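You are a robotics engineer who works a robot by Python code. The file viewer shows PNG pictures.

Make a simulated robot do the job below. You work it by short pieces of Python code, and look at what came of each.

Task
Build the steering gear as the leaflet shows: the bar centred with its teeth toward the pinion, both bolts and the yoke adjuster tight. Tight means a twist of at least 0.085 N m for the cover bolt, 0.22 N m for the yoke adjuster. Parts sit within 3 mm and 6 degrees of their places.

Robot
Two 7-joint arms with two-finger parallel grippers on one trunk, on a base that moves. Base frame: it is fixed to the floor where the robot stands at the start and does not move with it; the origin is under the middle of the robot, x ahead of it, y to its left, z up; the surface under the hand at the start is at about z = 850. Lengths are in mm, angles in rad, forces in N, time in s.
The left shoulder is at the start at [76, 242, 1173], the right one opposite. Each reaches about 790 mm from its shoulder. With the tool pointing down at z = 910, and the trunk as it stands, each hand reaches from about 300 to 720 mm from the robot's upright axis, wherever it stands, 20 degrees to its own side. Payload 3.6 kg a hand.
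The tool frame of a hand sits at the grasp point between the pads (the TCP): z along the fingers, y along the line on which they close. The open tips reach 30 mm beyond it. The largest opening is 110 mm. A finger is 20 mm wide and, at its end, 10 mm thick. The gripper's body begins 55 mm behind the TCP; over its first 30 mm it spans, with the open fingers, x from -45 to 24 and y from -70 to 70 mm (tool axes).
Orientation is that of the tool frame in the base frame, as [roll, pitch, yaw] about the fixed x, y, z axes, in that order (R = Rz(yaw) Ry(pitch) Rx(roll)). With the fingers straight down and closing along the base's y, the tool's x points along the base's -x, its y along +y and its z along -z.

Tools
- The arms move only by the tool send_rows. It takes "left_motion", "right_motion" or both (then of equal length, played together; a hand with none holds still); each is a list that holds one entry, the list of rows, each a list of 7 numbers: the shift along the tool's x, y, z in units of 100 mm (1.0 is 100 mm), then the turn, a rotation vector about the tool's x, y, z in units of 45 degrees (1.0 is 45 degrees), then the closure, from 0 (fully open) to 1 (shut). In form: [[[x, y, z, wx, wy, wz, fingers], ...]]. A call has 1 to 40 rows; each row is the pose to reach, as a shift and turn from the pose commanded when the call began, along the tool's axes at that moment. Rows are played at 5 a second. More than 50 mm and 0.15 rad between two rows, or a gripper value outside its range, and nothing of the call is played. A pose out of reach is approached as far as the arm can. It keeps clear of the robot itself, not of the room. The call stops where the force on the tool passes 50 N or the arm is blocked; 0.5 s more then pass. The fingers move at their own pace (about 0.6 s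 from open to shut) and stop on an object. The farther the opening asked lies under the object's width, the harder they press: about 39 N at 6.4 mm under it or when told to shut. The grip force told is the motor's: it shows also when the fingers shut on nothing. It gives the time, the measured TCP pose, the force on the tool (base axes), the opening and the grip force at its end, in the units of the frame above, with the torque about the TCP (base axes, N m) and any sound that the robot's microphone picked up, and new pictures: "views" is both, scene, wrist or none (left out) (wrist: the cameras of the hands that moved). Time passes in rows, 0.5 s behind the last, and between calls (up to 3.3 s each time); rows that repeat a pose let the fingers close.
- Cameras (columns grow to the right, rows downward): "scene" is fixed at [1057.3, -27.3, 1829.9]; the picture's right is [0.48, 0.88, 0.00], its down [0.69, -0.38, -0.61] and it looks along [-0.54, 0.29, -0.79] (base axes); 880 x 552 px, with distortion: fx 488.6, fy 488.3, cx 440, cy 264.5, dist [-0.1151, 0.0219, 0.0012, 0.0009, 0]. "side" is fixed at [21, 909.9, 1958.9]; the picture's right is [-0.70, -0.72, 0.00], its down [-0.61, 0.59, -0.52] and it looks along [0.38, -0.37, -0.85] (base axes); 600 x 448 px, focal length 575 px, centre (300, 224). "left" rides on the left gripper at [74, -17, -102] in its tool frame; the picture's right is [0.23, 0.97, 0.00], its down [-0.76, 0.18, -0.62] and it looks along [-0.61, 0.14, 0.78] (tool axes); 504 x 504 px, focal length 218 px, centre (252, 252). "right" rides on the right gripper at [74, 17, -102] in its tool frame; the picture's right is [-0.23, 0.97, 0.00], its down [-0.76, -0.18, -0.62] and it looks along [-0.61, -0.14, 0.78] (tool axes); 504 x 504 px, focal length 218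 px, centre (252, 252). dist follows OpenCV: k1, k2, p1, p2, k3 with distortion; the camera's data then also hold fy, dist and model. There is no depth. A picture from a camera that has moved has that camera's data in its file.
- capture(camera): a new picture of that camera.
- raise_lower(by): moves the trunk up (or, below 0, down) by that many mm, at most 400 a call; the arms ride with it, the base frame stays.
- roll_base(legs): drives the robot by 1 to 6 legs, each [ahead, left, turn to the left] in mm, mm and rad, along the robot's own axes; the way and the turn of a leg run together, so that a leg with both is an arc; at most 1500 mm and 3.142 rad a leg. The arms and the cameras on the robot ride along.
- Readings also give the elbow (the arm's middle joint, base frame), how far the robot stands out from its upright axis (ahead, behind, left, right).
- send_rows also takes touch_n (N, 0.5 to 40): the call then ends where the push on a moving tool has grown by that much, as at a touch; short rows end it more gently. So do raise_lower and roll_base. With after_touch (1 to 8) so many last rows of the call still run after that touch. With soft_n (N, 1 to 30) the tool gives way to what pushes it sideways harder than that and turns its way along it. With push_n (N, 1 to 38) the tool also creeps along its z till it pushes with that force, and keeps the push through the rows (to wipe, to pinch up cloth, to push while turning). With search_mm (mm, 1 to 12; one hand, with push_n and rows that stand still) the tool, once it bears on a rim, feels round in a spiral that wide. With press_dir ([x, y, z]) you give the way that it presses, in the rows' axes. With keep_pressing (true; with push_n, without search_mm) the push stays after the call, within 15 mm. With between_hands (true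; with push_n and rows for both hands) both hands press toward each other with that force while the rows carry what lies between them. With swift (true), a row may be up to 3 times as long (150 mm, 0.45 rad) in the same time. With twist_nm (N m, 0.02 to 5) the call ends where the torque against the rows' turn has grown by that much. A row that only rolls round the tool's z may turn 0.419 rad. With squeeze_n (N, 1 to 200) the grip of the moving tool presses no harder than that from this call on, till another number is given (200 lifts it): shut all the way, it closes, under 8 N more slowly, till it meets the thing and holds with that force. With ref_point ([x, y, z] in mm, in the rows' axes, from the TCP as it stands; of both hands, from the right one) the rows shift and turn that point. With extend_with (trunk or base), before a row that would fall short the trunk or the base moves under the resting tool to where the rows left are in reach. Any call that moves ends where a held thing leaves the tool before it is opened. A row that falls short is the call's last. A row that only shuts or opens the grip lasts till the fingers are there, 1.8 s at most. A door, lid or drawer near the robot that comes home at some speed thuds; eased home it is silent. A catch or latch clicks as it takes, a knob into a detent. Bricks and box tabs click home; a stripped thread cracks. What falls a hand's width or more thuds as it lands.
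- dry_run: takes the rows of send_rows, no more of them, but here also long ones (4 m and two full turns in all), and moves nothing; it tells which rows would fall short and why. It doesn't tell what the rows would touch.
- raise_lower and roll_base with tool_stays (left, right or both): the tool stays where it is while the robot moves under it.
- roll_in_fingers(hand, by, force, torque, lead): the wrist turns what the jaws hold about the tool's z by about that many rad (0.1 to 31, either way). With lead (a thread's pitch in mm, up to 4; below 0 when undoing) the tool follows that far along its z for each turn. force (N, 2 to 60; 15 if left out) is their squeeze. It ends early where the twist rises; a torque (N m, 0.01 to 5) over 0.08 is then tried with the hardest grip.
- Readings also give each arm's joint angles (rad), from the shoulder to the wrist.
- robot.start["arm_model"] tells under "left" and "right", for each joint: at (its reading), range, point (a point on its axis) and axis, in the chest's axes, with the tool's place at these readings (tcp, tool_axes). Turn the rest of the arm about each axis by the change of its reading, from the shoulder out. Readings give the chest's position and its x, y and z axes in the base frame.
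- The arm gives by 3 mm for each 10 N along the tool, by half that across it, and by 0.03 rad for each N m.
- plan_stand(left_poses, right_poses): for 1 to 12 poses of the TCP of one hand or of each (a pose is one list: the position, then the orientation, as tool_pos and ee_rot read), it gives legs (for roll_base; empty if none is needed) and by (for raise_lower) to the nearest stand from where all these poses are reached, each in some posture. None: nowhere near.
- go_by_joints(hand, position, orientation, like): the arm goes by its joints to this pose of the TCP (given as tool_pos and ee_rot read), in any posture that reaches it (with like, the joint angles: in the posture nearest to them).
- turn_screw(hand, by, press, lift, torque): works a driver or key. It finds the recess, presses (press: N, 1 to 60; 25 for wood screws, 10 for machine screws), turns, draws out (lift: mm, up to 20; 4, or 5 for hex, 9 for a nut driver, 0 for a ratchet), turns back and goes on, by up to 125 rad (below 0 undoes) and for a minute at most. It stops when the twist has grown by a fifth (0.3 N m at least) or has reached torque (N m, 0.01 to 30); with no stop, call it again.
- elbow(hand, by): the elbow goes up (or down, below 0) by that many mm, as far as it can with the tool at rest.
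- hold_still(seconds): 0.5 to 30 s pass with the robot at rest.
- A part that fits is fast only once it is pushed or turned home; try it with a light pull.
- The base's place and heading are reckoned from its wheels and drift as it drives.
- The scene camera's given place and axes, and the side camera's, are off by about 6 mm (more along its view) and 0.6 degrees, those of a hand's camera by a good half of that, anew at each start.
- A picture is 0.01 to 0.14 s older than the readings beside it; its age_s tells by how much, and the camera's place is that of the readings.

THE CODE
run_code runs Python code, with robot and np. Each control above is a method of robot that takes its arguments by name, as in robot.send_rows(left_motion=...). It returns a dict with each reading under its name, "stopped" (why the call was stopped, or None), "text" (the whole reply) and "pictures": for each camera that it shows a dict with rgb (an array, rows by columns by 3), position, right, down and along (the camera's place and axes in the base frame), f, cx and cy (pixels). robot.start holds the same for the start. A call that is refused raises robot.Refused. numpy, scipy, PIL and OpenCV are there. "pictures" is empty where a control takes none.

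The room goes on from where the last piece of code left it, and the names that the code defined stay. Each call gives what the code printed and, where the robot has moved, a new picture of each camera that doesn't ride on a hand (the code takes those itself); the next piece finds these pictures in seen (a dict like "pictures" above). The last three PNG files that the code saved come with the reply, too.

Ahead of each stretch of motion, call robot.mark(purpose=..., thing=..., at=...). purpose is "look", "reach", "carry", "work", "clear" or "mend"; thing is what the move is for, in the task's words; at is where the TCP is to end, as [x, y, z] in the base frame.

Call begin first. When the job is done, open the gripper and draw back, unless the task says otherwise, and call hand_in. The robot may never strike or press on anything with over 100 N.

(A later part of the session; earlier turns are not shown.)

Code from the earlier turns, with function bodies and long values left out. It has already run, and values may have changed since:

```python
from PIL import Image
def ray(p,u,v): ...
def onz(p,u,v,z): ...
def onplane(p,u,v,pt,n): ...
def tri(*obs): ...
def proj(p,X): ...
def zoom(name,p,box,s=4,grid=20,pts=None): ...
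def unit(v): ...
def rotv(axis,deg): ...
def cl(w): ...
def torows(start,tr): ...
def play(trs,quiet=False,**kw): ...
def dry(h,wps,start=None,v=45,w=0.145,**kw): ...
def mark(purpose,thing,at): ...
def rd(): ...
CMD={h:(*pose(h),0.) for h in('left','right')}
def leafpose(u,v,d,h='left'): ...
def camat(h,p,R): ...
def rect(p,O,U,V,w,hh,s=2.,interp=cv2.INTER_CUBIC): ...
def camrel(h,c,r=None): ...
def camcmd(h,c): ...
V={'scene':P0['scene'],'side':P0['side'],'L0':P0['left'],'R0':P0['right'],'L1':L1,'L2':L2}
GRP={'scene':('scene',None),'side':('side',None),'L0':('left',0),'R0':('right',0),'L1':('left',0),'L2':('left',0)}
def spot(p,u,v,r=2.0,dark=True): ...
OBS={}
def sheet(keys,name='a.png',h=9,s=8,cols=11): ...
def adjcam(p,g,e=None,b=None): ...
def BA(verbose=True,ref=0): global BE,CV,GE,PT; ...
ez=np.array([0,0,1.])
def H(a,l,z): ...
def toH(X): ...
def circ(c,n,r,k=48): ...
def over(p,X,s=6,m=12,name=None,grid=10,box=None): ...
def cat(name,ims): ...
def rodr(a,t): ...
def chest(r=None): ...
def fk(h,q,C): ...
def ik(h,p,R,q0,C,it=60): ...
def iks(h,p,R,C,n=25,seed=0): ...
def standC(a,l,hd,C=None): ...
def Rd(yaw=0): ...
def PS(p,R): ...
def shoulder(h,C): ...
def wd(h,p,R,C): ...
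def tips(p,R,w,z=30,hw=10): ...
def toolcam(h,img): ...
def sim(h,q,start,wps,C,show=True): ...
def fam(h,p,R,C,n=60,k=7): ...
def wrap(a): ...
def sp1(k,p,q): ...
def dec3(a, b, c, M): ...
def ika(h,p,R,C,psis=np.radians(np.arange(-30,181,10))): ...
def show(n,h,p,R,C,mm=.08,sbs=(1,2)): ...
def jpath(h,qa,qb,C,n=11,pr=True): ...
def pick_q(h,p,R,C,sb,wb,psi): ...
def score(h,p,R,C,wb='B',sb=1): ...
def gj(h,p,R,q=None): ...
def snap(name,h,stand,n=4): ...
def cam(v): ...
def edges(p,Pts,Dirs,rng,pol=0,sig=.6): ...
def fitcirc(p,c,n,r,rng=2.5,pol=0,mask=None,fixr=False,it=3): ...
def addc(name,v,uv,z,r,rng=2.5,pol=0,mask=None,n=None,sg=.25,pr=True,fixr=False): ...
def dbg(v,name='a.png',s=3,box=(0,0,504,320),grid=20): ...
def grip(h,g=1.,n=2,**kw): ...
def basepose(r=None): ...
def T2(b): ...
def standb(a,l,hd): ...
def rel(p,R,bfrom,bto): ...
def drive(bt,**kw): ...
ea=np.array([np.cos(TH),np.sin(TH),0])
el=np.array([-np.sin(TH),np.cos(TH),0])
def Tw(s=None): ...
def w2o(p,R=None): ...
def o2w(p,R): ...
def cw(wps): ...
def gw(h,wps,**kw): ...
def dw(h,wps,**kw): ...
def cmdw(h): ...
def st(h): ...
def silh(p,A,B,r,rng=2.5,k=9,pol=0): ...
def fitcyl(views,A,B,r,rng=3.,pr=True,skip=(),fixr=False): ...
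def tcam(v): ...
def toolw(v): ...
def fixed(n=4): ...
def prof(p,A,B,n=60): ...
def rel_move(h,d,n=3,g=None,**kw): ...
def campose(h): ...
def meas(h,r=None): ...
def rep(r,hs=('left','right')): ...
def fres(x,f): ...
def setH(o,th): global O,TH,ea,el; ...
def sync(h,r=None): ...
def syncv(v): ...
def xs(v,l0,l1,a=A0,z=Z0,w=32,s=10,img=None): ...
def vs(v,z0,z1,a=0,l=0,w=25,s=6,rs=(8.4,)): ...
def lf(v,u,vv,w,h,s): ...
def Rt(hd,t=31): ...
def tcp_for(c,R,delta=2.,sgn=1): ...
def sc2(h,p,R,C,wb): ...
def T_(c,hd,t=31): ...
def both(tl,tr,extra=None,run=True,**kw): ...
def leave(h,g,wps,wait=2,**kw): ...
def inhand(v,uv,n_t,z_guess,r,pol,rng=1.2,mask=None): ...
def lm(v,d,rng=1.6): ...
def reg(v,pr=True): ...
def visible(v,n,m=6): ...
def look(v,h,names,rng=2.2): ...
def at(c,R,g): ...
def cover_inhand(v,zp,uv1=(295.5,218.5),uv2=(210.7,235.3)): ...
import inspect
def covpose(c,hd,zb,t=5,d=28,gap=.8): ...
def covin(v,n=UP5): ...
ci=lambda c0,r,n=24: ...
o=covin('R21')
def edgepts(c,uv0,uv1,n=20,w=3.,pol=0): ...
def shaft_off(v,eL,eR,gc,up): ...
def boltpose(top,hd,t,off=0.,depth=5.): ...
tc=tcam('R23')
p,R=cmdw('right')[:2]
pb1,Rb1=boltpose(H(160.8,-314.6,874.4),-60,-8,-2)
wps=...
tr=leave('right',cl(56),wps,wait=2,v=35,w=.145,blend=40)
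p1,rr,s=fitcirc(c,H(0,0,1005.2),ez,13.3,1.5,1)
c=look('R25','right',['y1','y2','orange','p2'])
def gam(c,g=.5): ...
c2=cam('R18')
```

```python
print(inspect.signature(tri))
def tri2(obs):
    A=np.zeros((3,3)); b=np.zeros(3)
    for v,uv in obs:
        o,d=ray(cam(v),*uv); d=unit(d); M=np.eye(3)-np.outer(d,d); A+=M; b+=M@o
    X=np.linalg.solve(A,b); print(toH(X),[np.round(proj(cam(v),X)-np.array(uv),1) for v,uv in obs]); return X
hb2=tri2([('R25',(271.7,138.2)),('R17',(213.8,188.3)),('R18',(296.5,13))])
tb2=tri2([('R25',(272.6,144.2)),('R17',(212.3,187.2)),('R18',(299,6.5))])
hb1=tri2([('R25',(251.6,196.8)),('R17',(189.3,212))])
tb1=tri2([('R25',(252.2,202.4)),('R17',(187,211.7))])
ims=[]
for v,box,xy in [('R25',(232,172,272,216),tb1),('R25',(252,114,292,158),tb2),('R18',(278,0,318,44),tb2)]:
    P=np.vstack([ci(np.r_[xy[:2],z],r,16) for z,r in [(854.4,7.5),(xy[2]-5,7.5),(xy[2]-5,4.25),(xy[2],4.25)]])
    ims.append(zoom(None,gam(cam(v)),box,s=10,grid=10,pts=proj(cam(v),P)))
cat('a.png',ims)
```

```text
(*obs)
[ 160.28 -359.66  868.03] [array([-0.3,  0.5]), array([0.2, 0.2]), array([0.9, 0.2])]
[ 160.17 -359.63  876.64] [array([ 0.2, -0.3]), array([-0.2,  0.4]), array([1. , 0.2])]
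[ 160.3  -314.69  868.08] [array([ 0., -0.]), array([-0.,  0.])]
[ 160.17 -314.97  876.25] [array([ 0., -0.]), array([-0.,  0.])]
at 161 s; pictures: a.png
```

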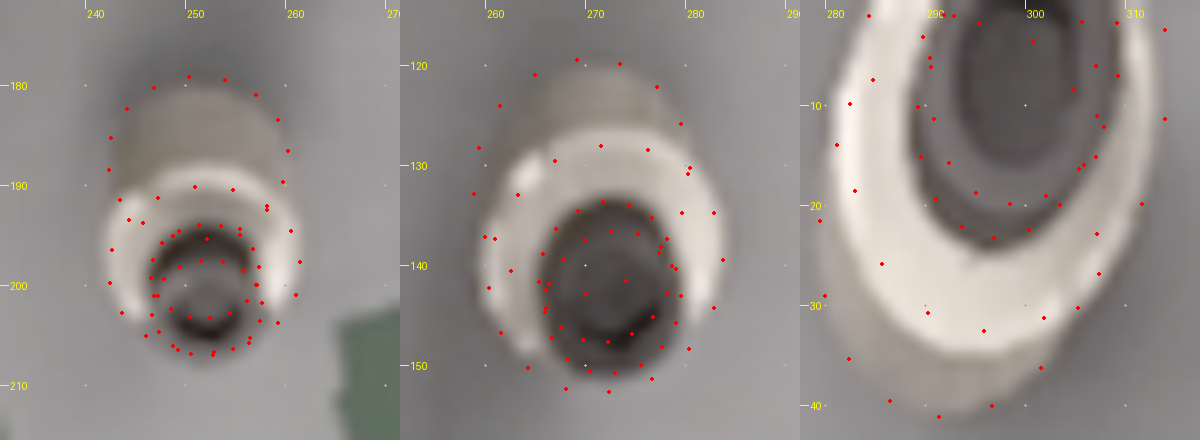

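```python
tb1=H(160.25,-314.8,876.3); tb2=H(160.2,-359.6,876.4)
pb1,Rb1=boltpose(tb1,-60,-8,-2,5.8)
off=toolw('R25')[0]-cmdw('right')[0]; print(toH(off+H(0,0,0)))
mark('reach','cover bolt',pb1)
r=gw('right',[(pb1-off+ez*8,Rb1,cl(17)),(pb1-off,Rb1,cl(17))],v=12,blend=5)
c=look('R26','right',['y1','y2','orange','p2'])
zoom('a.png',gam(c),(215,175,295,255),s=10,grid=10)
```

```text
[ 0.06  0.97 -1.03]
t 162.2 stopped: None
  right [599.3 250.9 900.5] F [0.6, -0.1, -0.1] mean None T [-0.01, -0.01, 0.01] w 17.5 gf 0.0 q [1.861, 0.742, -2.094, 1.344, 2.299, -1.339, -0.887]
   H cmd [ 163.27 -321.1   900.96] meas [ 162.31 -320.8   900.5 ] F(a,l,z) [ 0.58 -0.17 -0.1 ] T [-0.01 -0.01  0.01]
R26 reg [ 1.66 -0.79  0.61 -0.02 -0.13  0.  ] {'y1': 0.3, 'y2': 0.1, 'orange': 0.2} tool [ 162.53 -319.35  900.66]
at 162 s; pictures: scene, side, a.png
```

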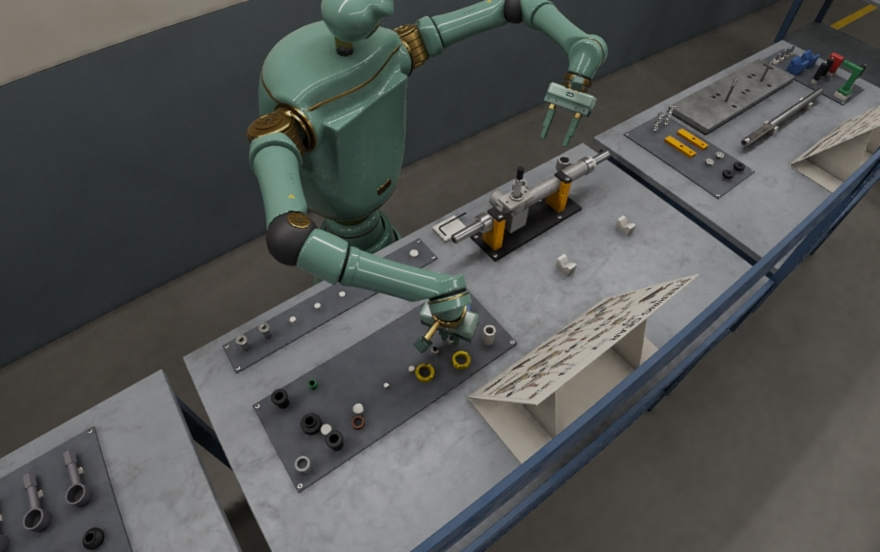

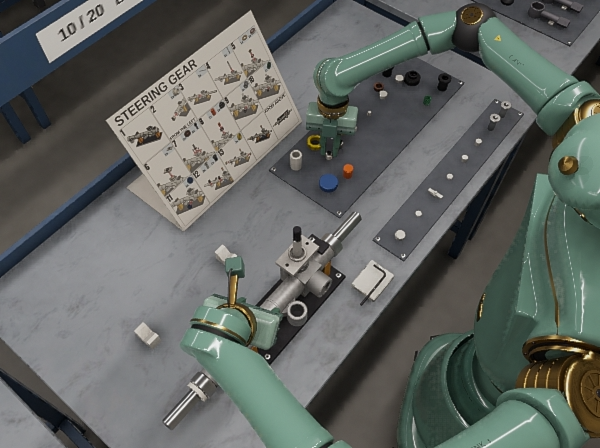

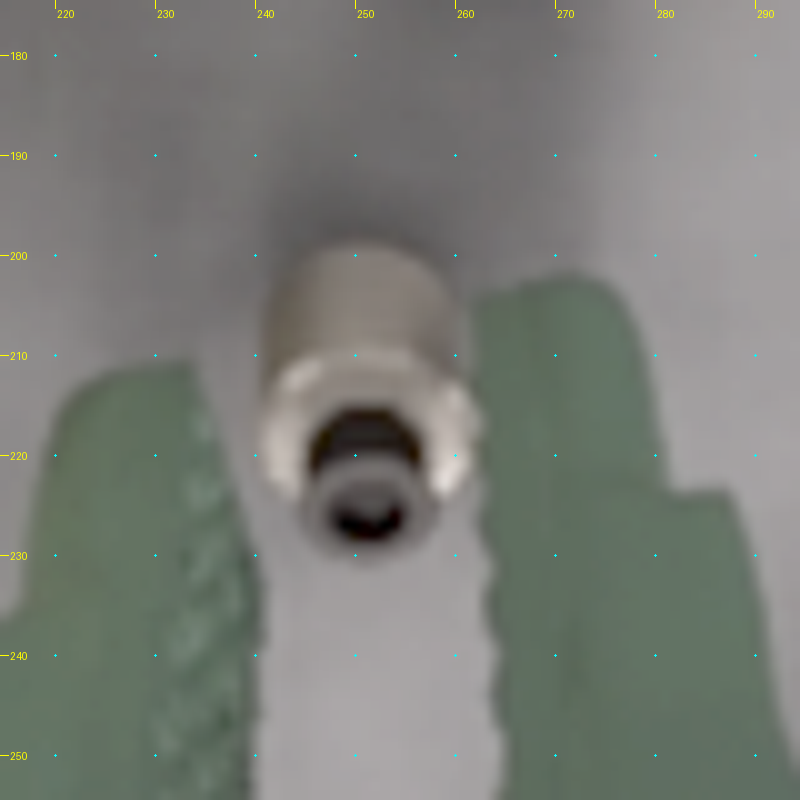

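```python
c=cam('R26'); pt,Rt_=toolw('R26')
X=tri2([('R25',(252.2,202.4)),('R17',(187,211.7)),('R26',(251.3,225.4))]); Xh=tri2([('R25',(251.6,196.8)),('R17',(189.3,212)),('R26',(251.3,217.6))])
gb=Rt_.T@(onz(c,251.3,225.4,876.3)-pt); print(gb)
if abs(gb[1])<.7:
    r=grip('right',1.,2); st('right')
    mark('carry','cover bolt',boltpose(H(0,-30,1012),-55,-8,-2,5.8)[0])
    r=rel_move('right',ez*30,n=4)
    c=look('R27','right',['y1','y2','orange','p2'])
    zoom('a.png',gam(c),(215,175,295,255),s=10,grid=10)
```

```text
[ 160.19 -314.97  876.43] [array([0. , 0.1]), array([-0.1, -0. ]), array([ 0.1, -0.2])]
[ 160.2  -314.8   868.07] [array([ 0.2, -0.1]), array([0.1, 0. ]), array([-0.4,  0.2])]
[-1.86 -0.35 24.85]
t 163.0 stopped: None
  right [599.7 250.8 900.8] F [0.0, 0.3, 1.3] mean [-0.02, -0.26, 0.04] T [0.04, 0.04, 0.03] w 8.5 gf 39.2 q [1.859, 0.742, -2.094, 1.342, 2.3, -1.34, -0.888]
   H cmd [ 163.27 -321.1   900.96] meas [ 162.7  -320.94  900.8 ] F(a,l,z) [0.04 0.3  1.3 ] T [0.04 0.03 0.03]
t 164.3 stopped: None
  right [599.4 251.  933.1] F [-1.6, 0.7, -0.5] mean None T [0.02, 0.01, -0.01] w 8.4 gf 39.2 q [1.92, 0.759, -2.08, 1.372, 2.337, -1.412, -0.846]
   H cmd [ 163.27 -321.1   930.96] meas [ 162.42 -320.71  933.1 ] F(a,l,z) [-1.5   0.89 -0.5 ] T [ 0.02  0.01 -0.01]
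R27 reg [ 0.99  0.33  0.2   0.03 -0.12 -0.07] {'y1': 0.3, 'y2': 0.1, 'orange': 0.2, 'p2': 0.1} tool [ 162.29 -319.51  931.71]
at 164 s; pictures: scene, side, a.png
```

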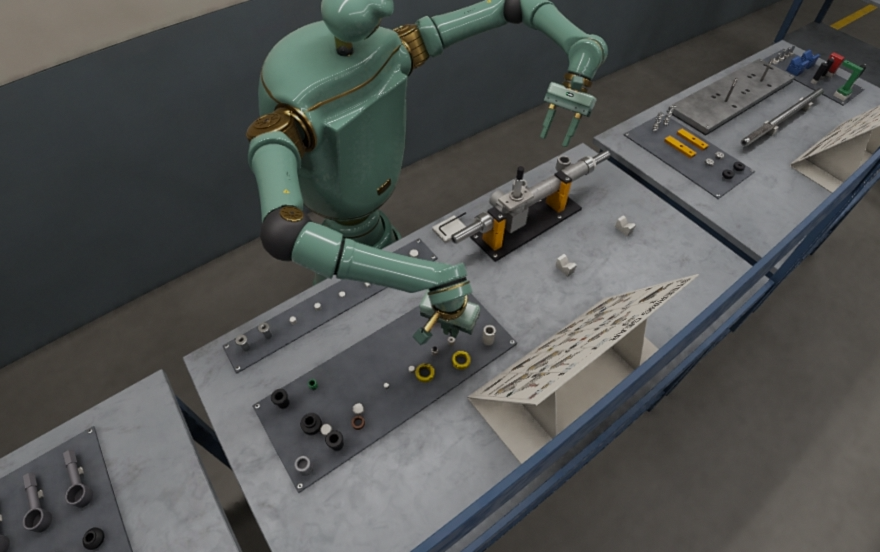

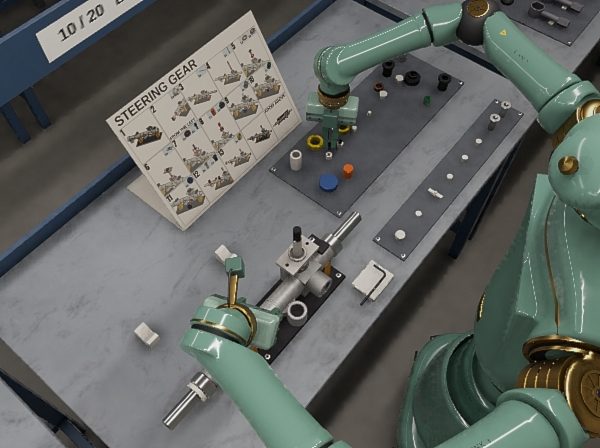

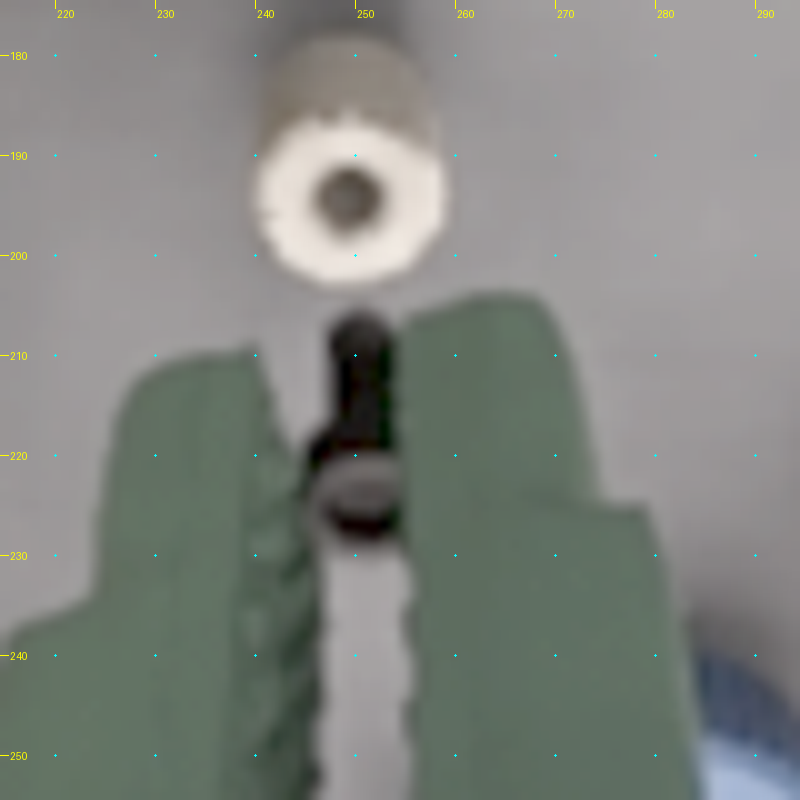

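```python
tc=tcam('R27'); UB=Rb1.T@ez
gb=onplane(tc,250.6,225.3,np.array([-1.86,0,24.85]),UB); print(gb)
for L in (19,20,21,22):
    cen=gb-UB*L; e1=np.cross([0,1.,0],UB); P=np.array([cen+2.45*(np.cos(t)*e1+np.sin(t)*np.array([0,1.,0])) for t in np.linspace(0,6.28,60)]); uv=proj(tc,P); print(L,uv[:,1].min(),uv[:,0].min(),uv[:,0].max())
gt=gb-UB*21
RhR=Rt(-55,-8); pA=at(H(-0.5,-30.2,1003.5),RhR,gt)
wps=[(H(110,-240,1020),Rt(-58,-8),1),(pA+ez*18-el*45+ea*12,RhR,1),(pA,RhR,1)]
dw('right',wps)
r=gw('right',wps,v=32,blend=50)
c=look('R28','right',['fA','fD','clR']); c2=look('L29','left',['fA','fD','clR','ear1','sA','sB','tA'])
Image.fromarray(c['rgb']).resize((1008,1008)).save('b.png'); Image.fromarray(c2['rgb']).resize((1008,1008)).save('a.png')
```

```text
[-1.66 -0.79 24.82]
19 206.06005296818213 246.59445212560814 253.20181016800814
20 205.27008050867255 246.57474914949253 253.15413714092864
21 204.4868421579994 246.55521237595607 253.1068661219942
22 203.7102521743944 246.53583971085226 253.0599920475864
9 rows: every row is in reach
t 167.9 stopped: None
  right [ 409.4  518.3 1050.5] F [0.1, 0.4, -0.2] mean None T [0.01, 0.02, -0.01] w 8.4 gf 39.2 q [2.1, 0.093, -1.934, 1.326, 2.555, -1.503, -0.29]
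   H cmd [   1.78  -34.83 1048.85] meas [   1.86  -34.76 1050.5 ] F(a,l,z) [ 0.15  0.38 -0.2 ] T [ 0.01  0.02 -0.01]
R28 reg [ 2.53 -0.18 -0.02 -0.07 -0.04  0.19] {'fA': 3.5, 'fD': 1.2, 'clR': 0.3} tool [   2.06  -35.8  1050.61]
L29 reg [-0.45  0.56  1.9   0.26 -0.19 -0.13] {'fA': 3.8, 'fD': 1.2, 'clR': 1.4, 'ear1': 0.6, 'sA': 0.2, 'tA': 0.3} tool [ -46.86  164.54 1099.1 ]
at 168 s; pictures: scene, side, b.png, a.png
```

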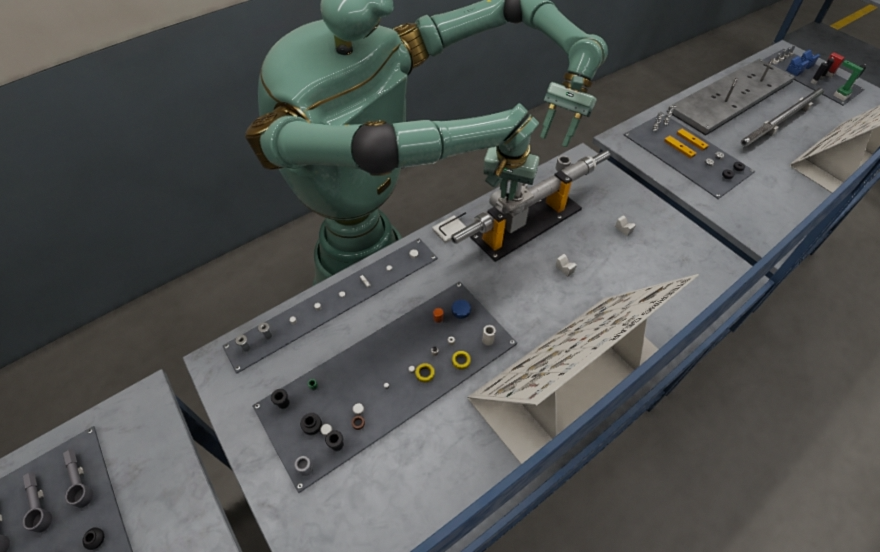

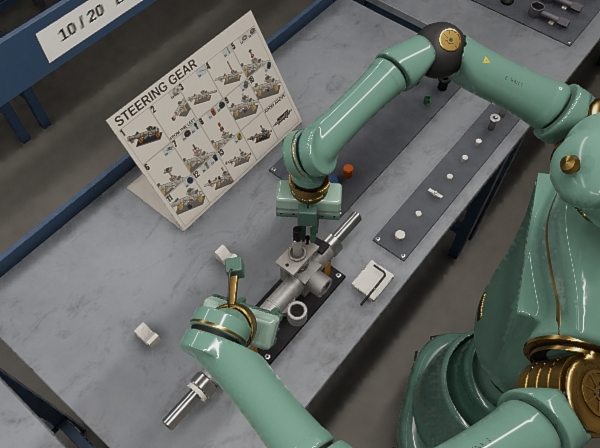

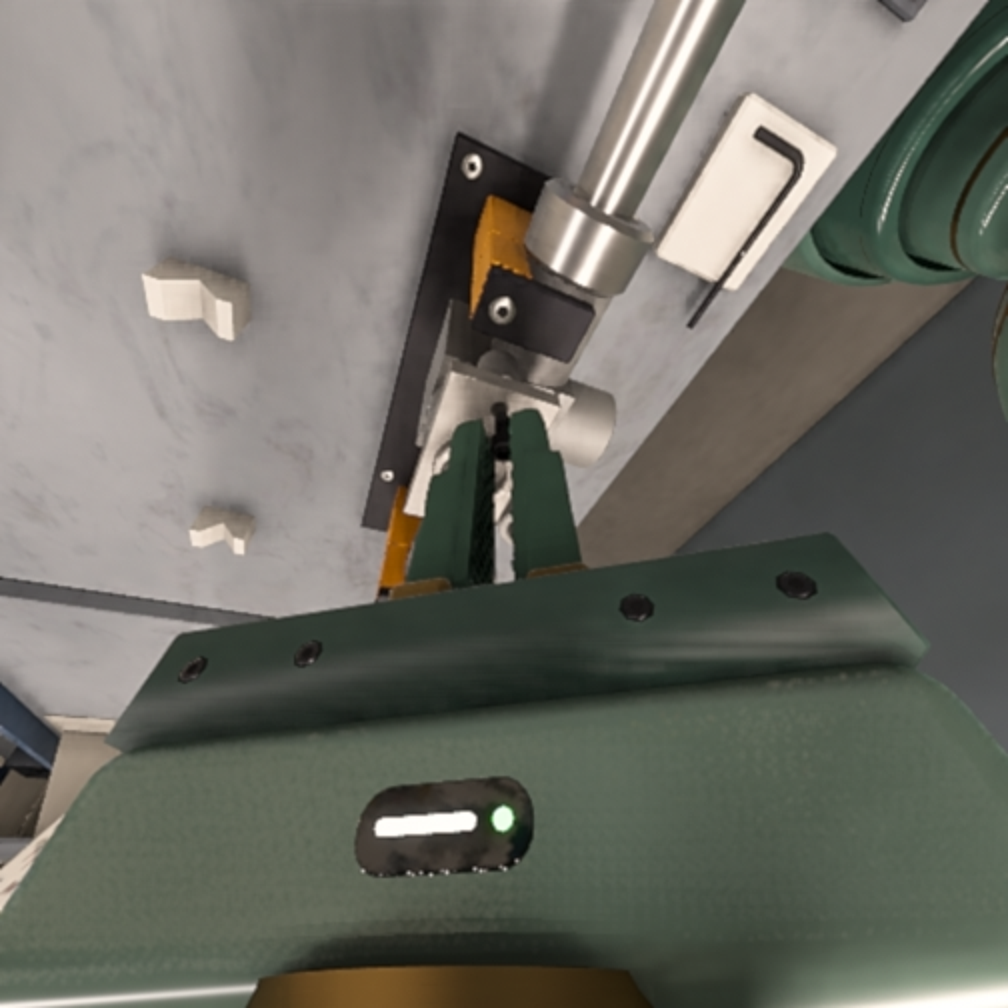

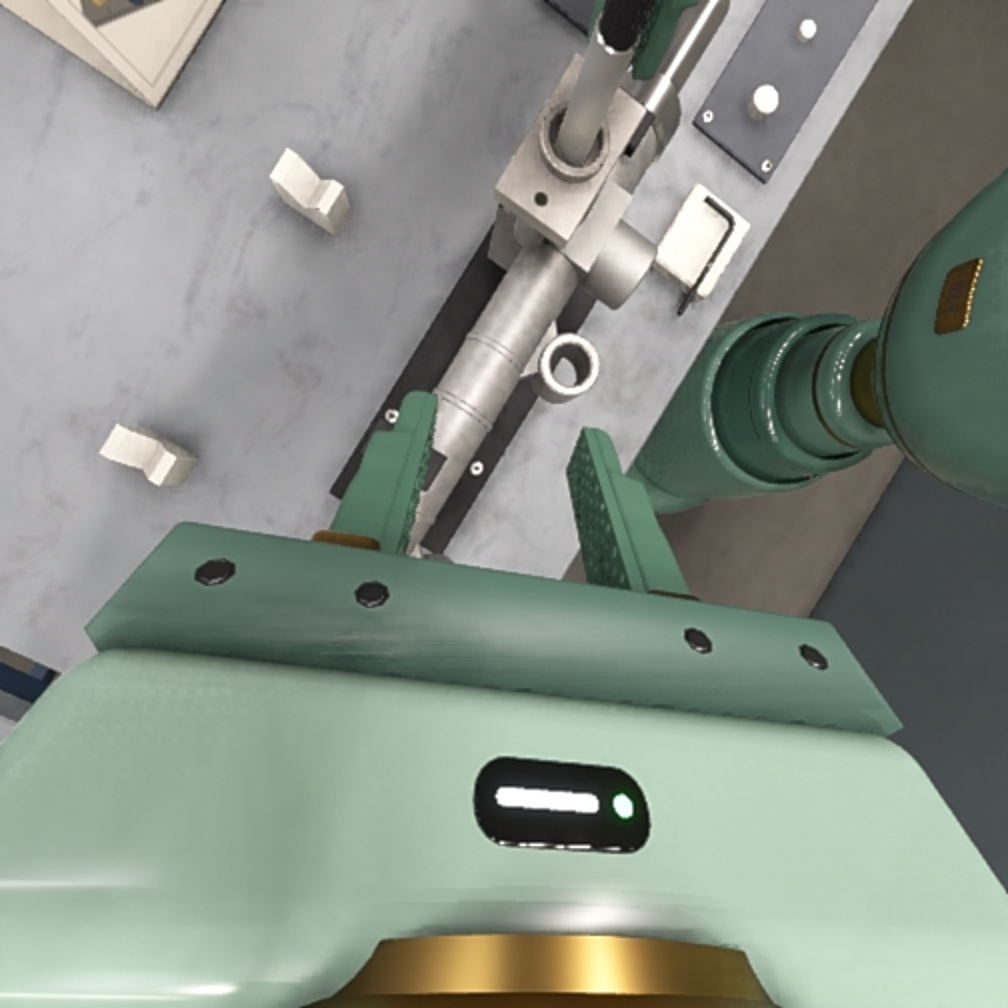

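```python
c=look('R28','right',['fD','clR']); c2=look('L29','left',['ear1','sA','tA'])
pt,Rt_=toolw('R28'); tipw=pt+Rt_@(gb-UB*20); print(toH(tipw))
p1,rr,s=fitcirc(c2,H(0,30,998.6),ez,3.2,1.5,1); print('hole L',toH(p1),rr,s)
P=np.vstack([ci(H(-.5,-30.2,998.6),3.2,16)]); 
cat('a.png',[zoom(None,gam(c),(232,188,268,236),s=15,grid=10),zoom(None,gam(c),(232,188,268,236),s=15,grid=10,pts=proj(c,np.vstack([P,ci(tipw,2.45,16)])))])
zoom('b.png',gam(c,.7),(200,150,310,240),s=9,grid=10)
```

```text
R28 reg [ 2.04 -0.07 -1.27  0.09 -0.06 -0.01] {'fD': 0.3, 'clR': 0.3} tool [   1.94  -35.28 1049.55]
L29 reg [-0.49  1.54  0.21  0.02 -0.13 -0.07] {'ear1': 0.3, 'sA': 0.8, 'tA': 0.5} tool [ -46.98  165.   1097.46]
[  -0.36  -30.6  1005.21]
hole L [  0.08  28.2  998.6 ] 3.3230512059961264 0.05
at 168 s; pictures: a.png, b.png
```

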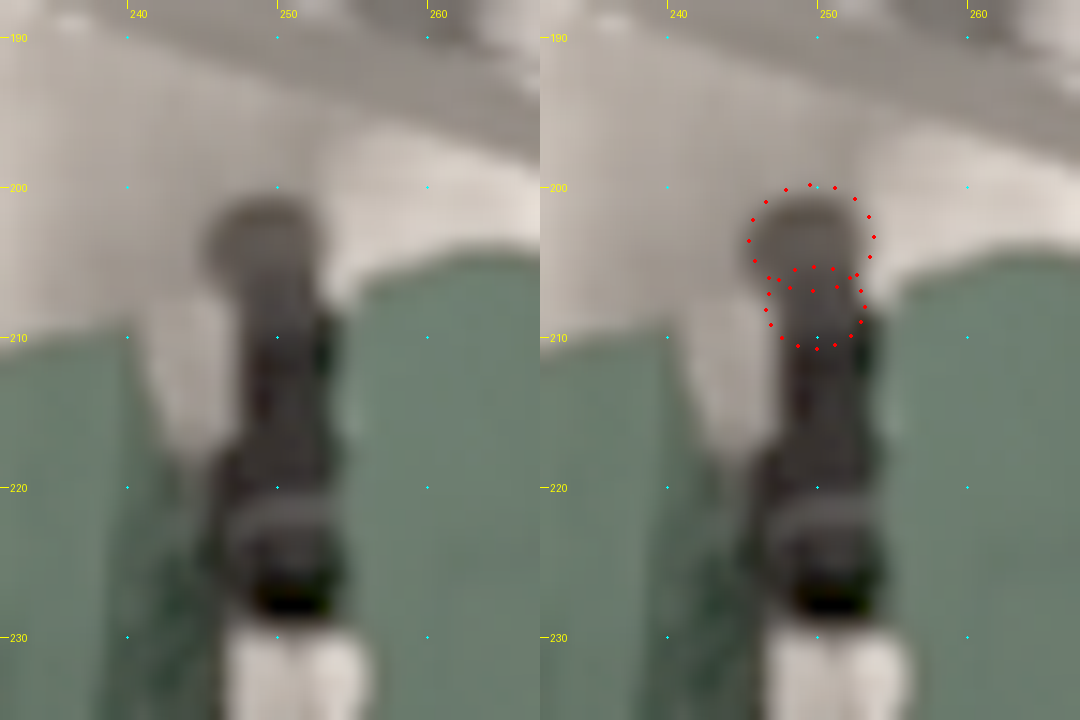

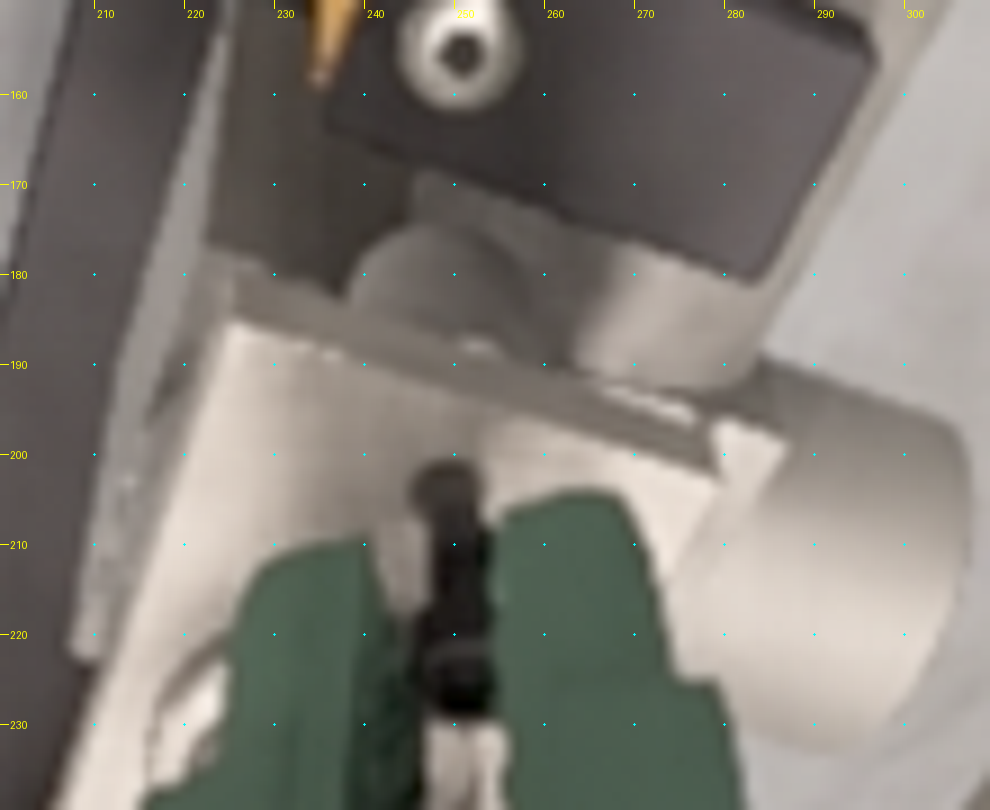

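```python
uv24=proj(cam('R24'),fitcirc(cam('R24'),H(-.9,-30.5,998.6),ez,3.2,1.0,1)[0]); print(uv24)
zoom('a.png',cam('R24'),(205,95,235,122),s=20,grid=5)
X=tri2([('R24',(218.9,108.3)),('R28',(249.0,204.1))])
uvL=proj(c2,p1); XL=tri2([('L29',uvL),('R23',proj(cam('R23'),toolw('R23')[0]+toolw('R23')[1]@o[0]))])
gt=onplane(tc,250.5,208.3,gb-UB*20,UB); print(gt,gb-UB*20)
for z in (998.6,999.5,1000.4):
    print(z,toH(onz(c,249.0,204.1,z)),toH(pt+Rt_@gt))
```

```text
[304.34 436.32]
[ 199.39 -589.03 1849.84] [array([ 9.8, -5. ]), array([-8.5,  3.1])]
[  -0.55   30.13 1001.85] [array([0.2, 0. ]), array([ 0.3, -0.3])]
[ 0.79 -0.39 44.67] [ 1.13 -0.79 44.63]
998.6 [ -0.27 -29.46 998.6 ] [  -0.89  -30.55 1005.21]
999.5 [ -0.03 -30.03 999.5 ] [  -0.89  -30.55 1005.21]
1000.4 [   0.21  -30.6  1000.4 ] [  -0.89  -30.55 1005.21]
at 168 s; pictures: a.png
```

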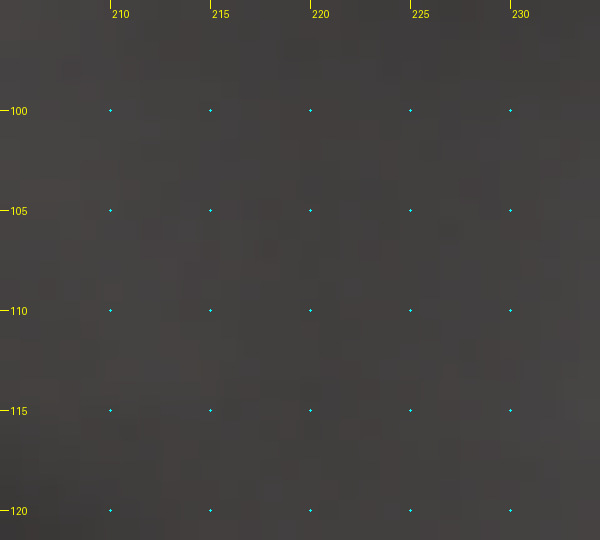

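```python
V.pop('R24'); CV.pop('R24',None)
for k in [k for k in OBS if k[1]=='R24']: OBS.pop(k)
GRP.pop('R24',None)
p,R=cmdw('right')[:2]; d=.75*ea+.7*el
z_tip0=1005.2; pz0=p[2]
r=gw('right',[(p+d-ez*3,R,1),(p+d-ez*17.5,R,1)],v=2.5,blend=1.5,touch_n=2.5)
print('tip z',z_tip0+cmdw('right')[0][2]-pz0)
c=look('R29','right',['fD','clR']); pt,Rt_=toolw('R29'); print(toH(pt+Rt_@gt))
zoom('b.png',gam(c,.7),(200,150,310,240),s=9,grid=10)
```

```text
t 170.2 stopped: stopped in row 9 (right hand): the force on the tool changed by as much as was asked; the commanded pose now lies on the row's line, as far along as the tool got
  right [ 409.4  518.4 1036.6] F [-1.3, -2.1, -0.7] mean None T [-0.03, -0.03, 0.06] w 8.2 gf 39.3 q [2.07, 0.091, -1.939, 1.328, 2.52, -1.478, -0.295]
   H cmd [   2.36  -34.61 1035.75] meas [   1.87  -34.66 1036.6 ] F(a,l,z) [-1.54 -1.93 -0.7 ] T [-0.03 -0.03  0.06]
tip z 992.1036704793032
R29 reg [ 0.29  0.18 -0.06  0.03 -0.03 -0.  ] {'fD': 0.1, 'clR': 0.0} tool [   2.44  -34.91 1034.86]
[ -0.42 -30.3  990.51]
at 170 s; pictures: scene, side, b.png
```

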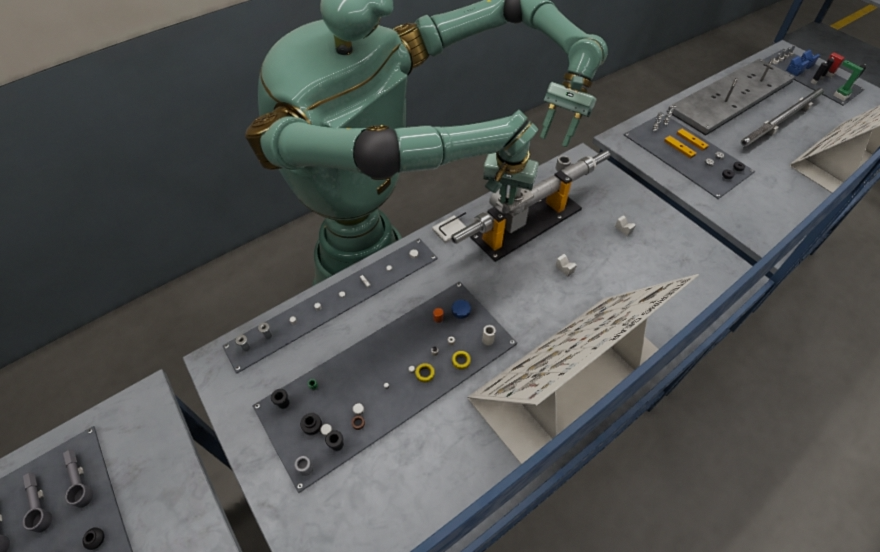

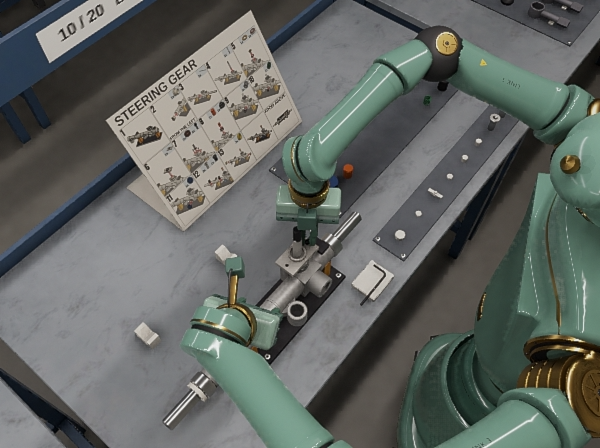

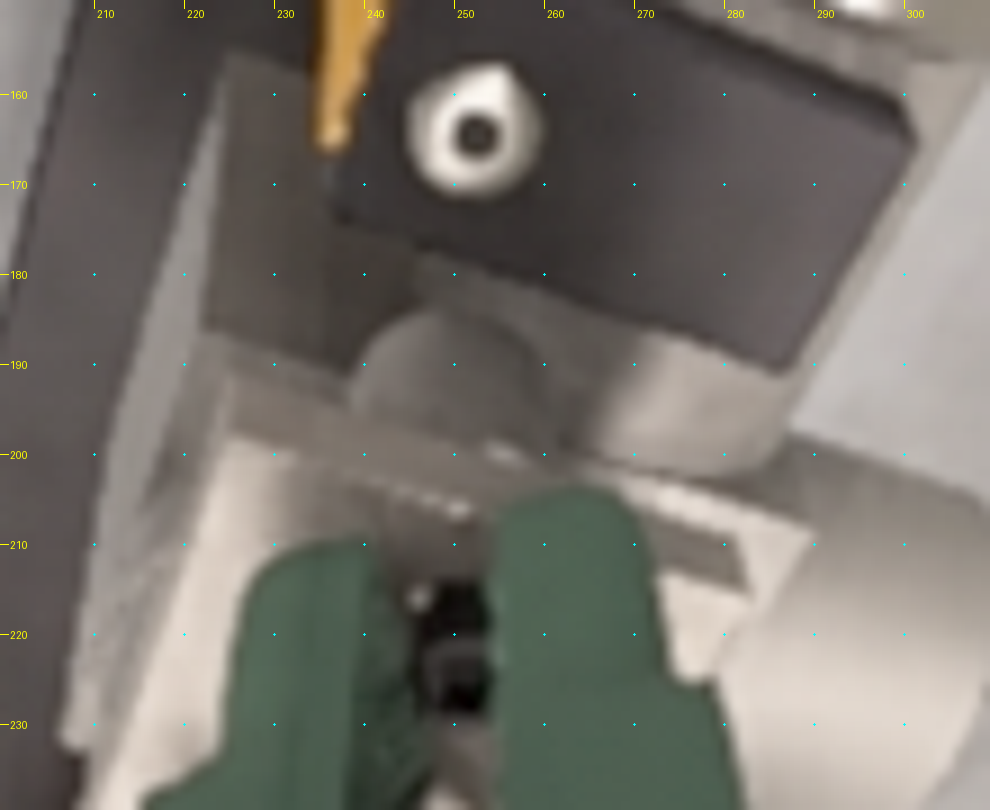

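```python
def swing(h,g,dang,n,shift=np.zeros(3),dz=0.,grip_=None):
    """world waypoints turning about the vertical through tool point g"""
    p,R=cmdw(h)[:2]; cen=p+R@g; gv=CMD[h][2] if grip_ is None else grip_; out=[]
    for i in range(1,n+1):
        s=i/n; Rn=rotv(ez,dang*s)@R; out.append((cen+shift*min(1,3*s)+ez*dz*s-Rn@g,Rn,gv))
    return out
mark('work','cover bolt',cmdw('right')[0])
gmid=(gt+gb)/2+np.array([0,.2,0])
tr=cw(swing('right',gmid,-70,9,shift=-.25*ea-.3*el))
r=play({'right':[CMD['right']]*2+tr},push_n=3,press_dir=[float(x) for x in -UB]); print(r['text'][:900]); st('right')
c=look('R30','right',['fD','clR','fA']); pt,Rt_=toolw('R30'); print(toH(pt+Rt_@gt))
zoom('b.png',gam(c,.7),(200,150,310,240),s=9,grid=10)
```

```text
t 172.9 stopped: None
  right [ 405.6  517.7 1035.2] F [1.2, -2.6, 3.4] mean None T [-0.04, -0.01, 0.0] w 8.1 gf 39.0 q [2.299, -0.009, -2.204, 1.468, 2.529, -1.157, 0.86]
time_s: 172.9
left_tool_pos: [340.2, 711.8, 1097.1]
left_ee_rot: [3.135, -0.609, -1.096]
left_force: [-0.7, -0.7, 0.2]
left_torque: [0.0, 0.0, -0.01]
left_width: 48.5
left_finger_force: 0.0
left_joint angles: [2.168, 0.894, -1.998, 1.517, -1.164, 1.44, -1.529]
left_elbow: [0.1, 808.0, 1259.8]
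right_tool_pos: [405.6, 517.7, 1035.2]
right_ee_rot: [3.139, 0.141, -2.08]
right_force: [1.2, -2.6, 3.4]
right_torque: [-0.04, -0.01, 0.0]
right_width: 8.1
right_finger_force: 39.0
right_joint angles: [2.299, -0.009, -2.204, 1.468, 2.529, -1.157, 0.86]
right_elbow: [368.4, 228.7, 1334.0]
right joints allow a turn about the tool's z of: [2.443, -4.712]
trunk travel left (down, up): [-295.0, 468.0]
robot x, y, heading: [-39.1, 265.3, 0.458]
stands out: [591.0, 296.0, 541.0, 307.0]
chest position: [12.4, 290.6, 1181.7]
chest axes: [[0.8849, 0.4402, -0.1522], [-0.4453, 0.8954, 0.0003], [0.1364, 0.0675, 
   H cmd [  -3.34  -33.75 1033.09] meas [  -1.98  -34.95 1035.2 ] F(a,l,z) [ 0.88 -2.73  3.4 ] T [-0.04 -0.01  0.  ]
R30 reg [ 0.22 -1.02  1.18 -0.07 -0.17  0.  ] {'fD': 3.3, 'clR': 0.2, 'fA': 0.4} tool [  -3.82  -34.6  1035.1 ]
[ -0.31 -30.21 990.77]
at 173 s; pictures: scene, side, b.png
```

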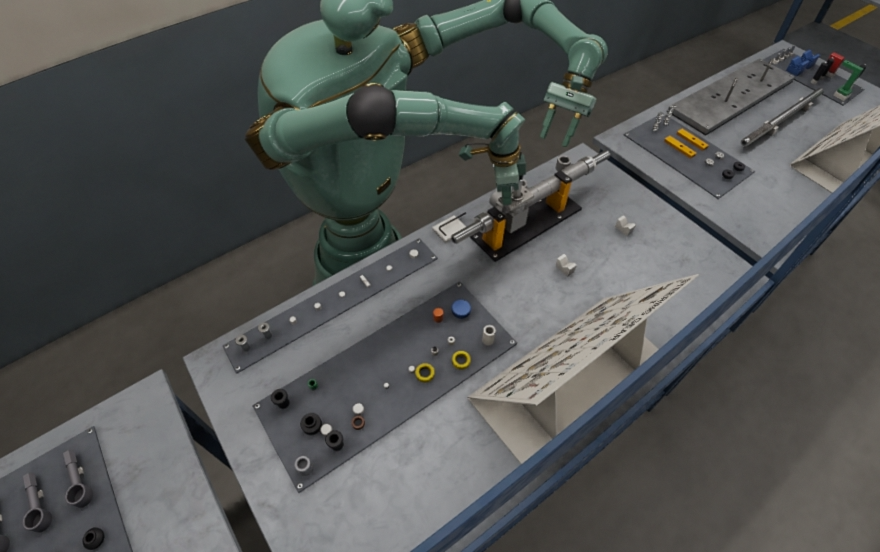

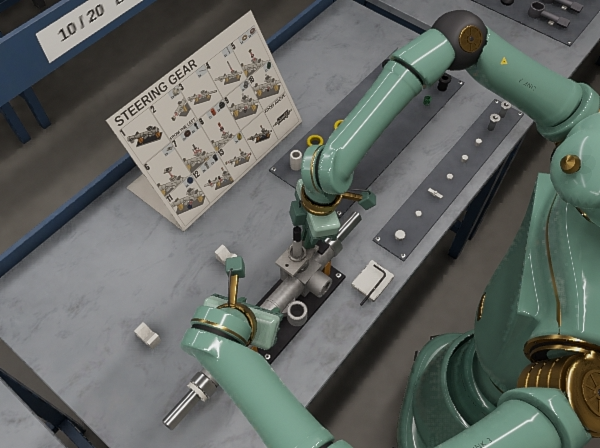

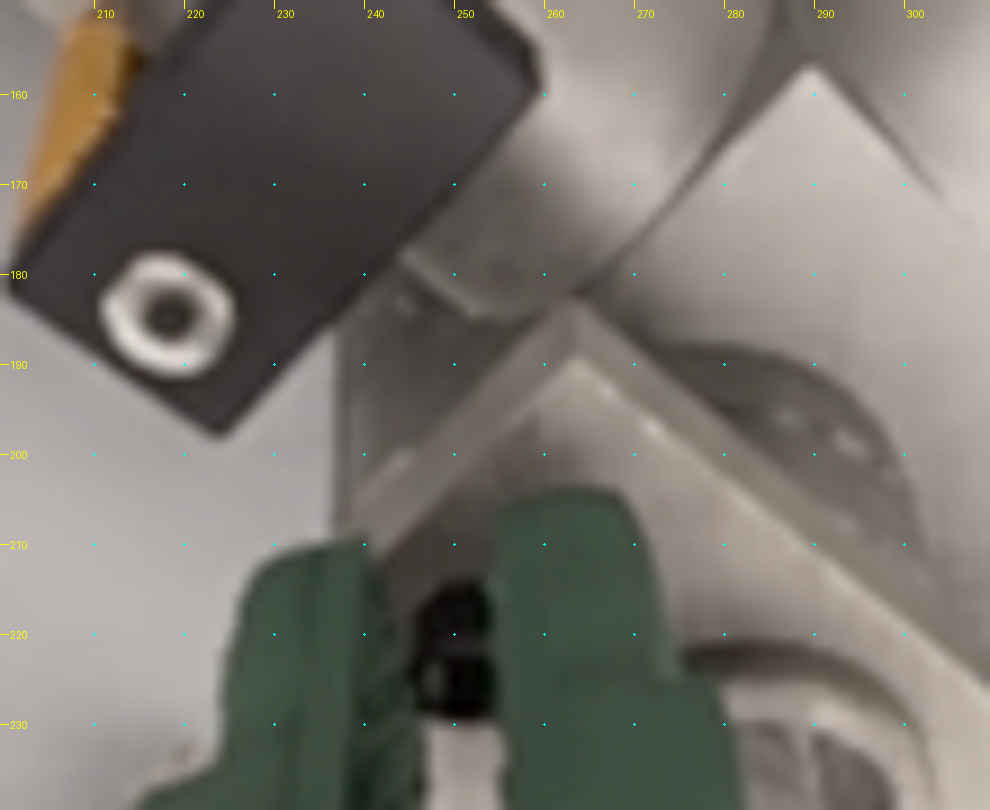

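```python
r=rel_move('right',ez*3.2+.15*ea-.4*el,n=2,hold=3); print(r['right_force'],[l for l in r['text'].split('\n') if 'mean' in l or 'sound' in l])
```

```text
t 174.0 stopped: None
  right [ 405.6  517.8 1035.3] F [2.6, -0.8, -3.8] mean [2.39, -0.85, -3.16] T [-0.05, -0.08, 0.02] w 8.0 gf 39.0 q [2.276, 0.009, -2.171, 1.471, 2.496, -1.189, 0.894]
   H cmd [  -3.19  -34.15 1036.29] meas [  -1.97  -34.85 1035.3 ] F(a,l,z) [ 2.48 -1.11 -3.8 ] T [-0.06 -0.07  0.02]
[2.6, -0.8, -3.8] ['left_mean force: [-0.19, 0.24, 0.27]', 'right_mean force: [2.39, -0.85, -3.16]']
at 174 s; pictures: scene, side
```

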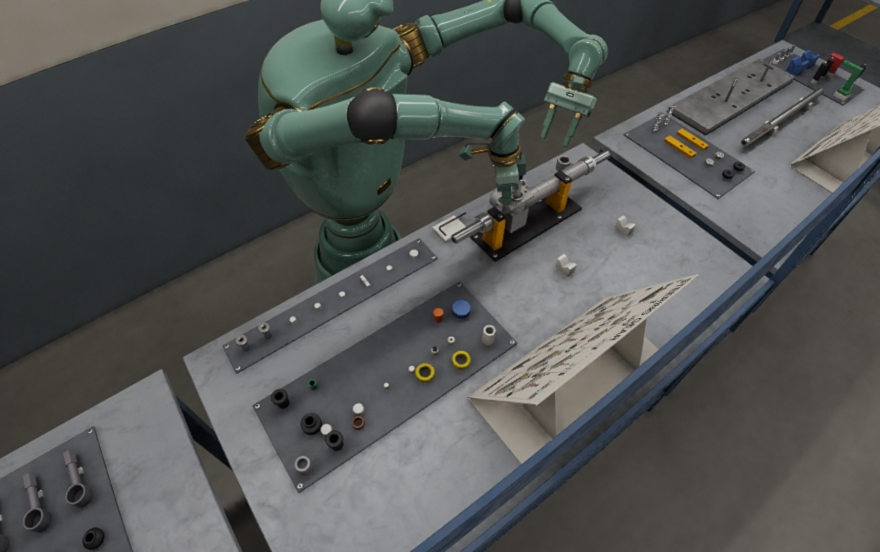

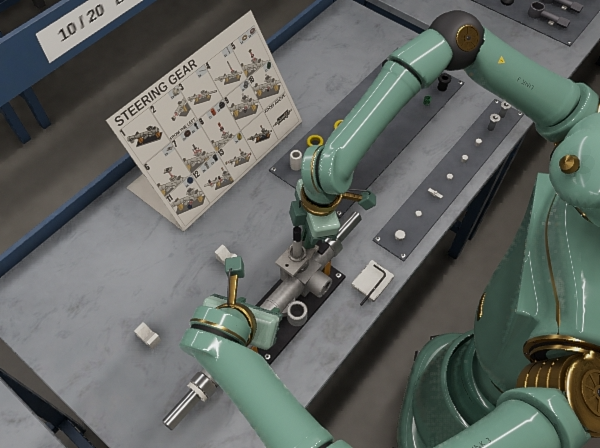

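```python
p,R=cmdw('right')[:2]
pb2,Rb2=boltpose(tb2,-75,4,5,5.8)
wps=[(p+ez*16-el*4,R,cl(16)),(p+ez*30-el*70+ea*20,Rt(-118,-6),cl(17)),(H(125,-280,1000),Rt(-85,2),cl(17)),(pb2+ez*22,Rb2,cl(17))]
tr=leave('right',cl(16),wps,wait=2,v=35,w=.145,blend=30)
print(robot.dry_run(right_motion=[torows(CMD['right'],tr)])['text'])
mark('reach','cover bolt',pb2)
r=play({'right':tr}); st('right')
c=look('R31','right',['pg1','pg2','pg3','y1','y2','orange','p1','p2','p3','p4','p5'])
zoom('b.png',gam(c,.7),(200,150,310,240),s=9,grid=10,pts=proj(c,ci(tb2,4.25,12)))
c2=look('L30','left',['ear1','sA','tA']); zoom('a.png',gam(c2,.7),(230,0,350,130),s=7,grid=10)
```

```text
every row is in reach
t 178.3 stopped: None
  right [599.2 217.  921.4] F [0.6, -0.4, -0.3] mean None T [-0.02, 0.01, -0.02] w 16.0 gf 0.0 q [1.892, 0.805, -2.047, 1.478, 2.117, -1.518, -0.403]
   H cmd [ 158.37 -352.76  922.18] meas [ 158.62 -354.5   921.4 ] F(a,l,z) [ 0.55 -0.47 -0.3 ] T [-0.02  0.01 -0.02]
R31 reg [ 1.73  0.06  0.52  0.05 -0.1   0.04] {'pg2': 0.5, 'y1': 0.3, 'y2': 0.5} tool [ 158.25 -352.56  921.66]
L30 reg [-0.35  1.47  0.2   0.07 -0.07  0.03] {'ear1': 0.2, 'sA': 0.4, 'tA': 0.3} tool [ -47.03  164.92 1097.54]
at 178 s; pictures: scene, side, b.png, a.png
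```

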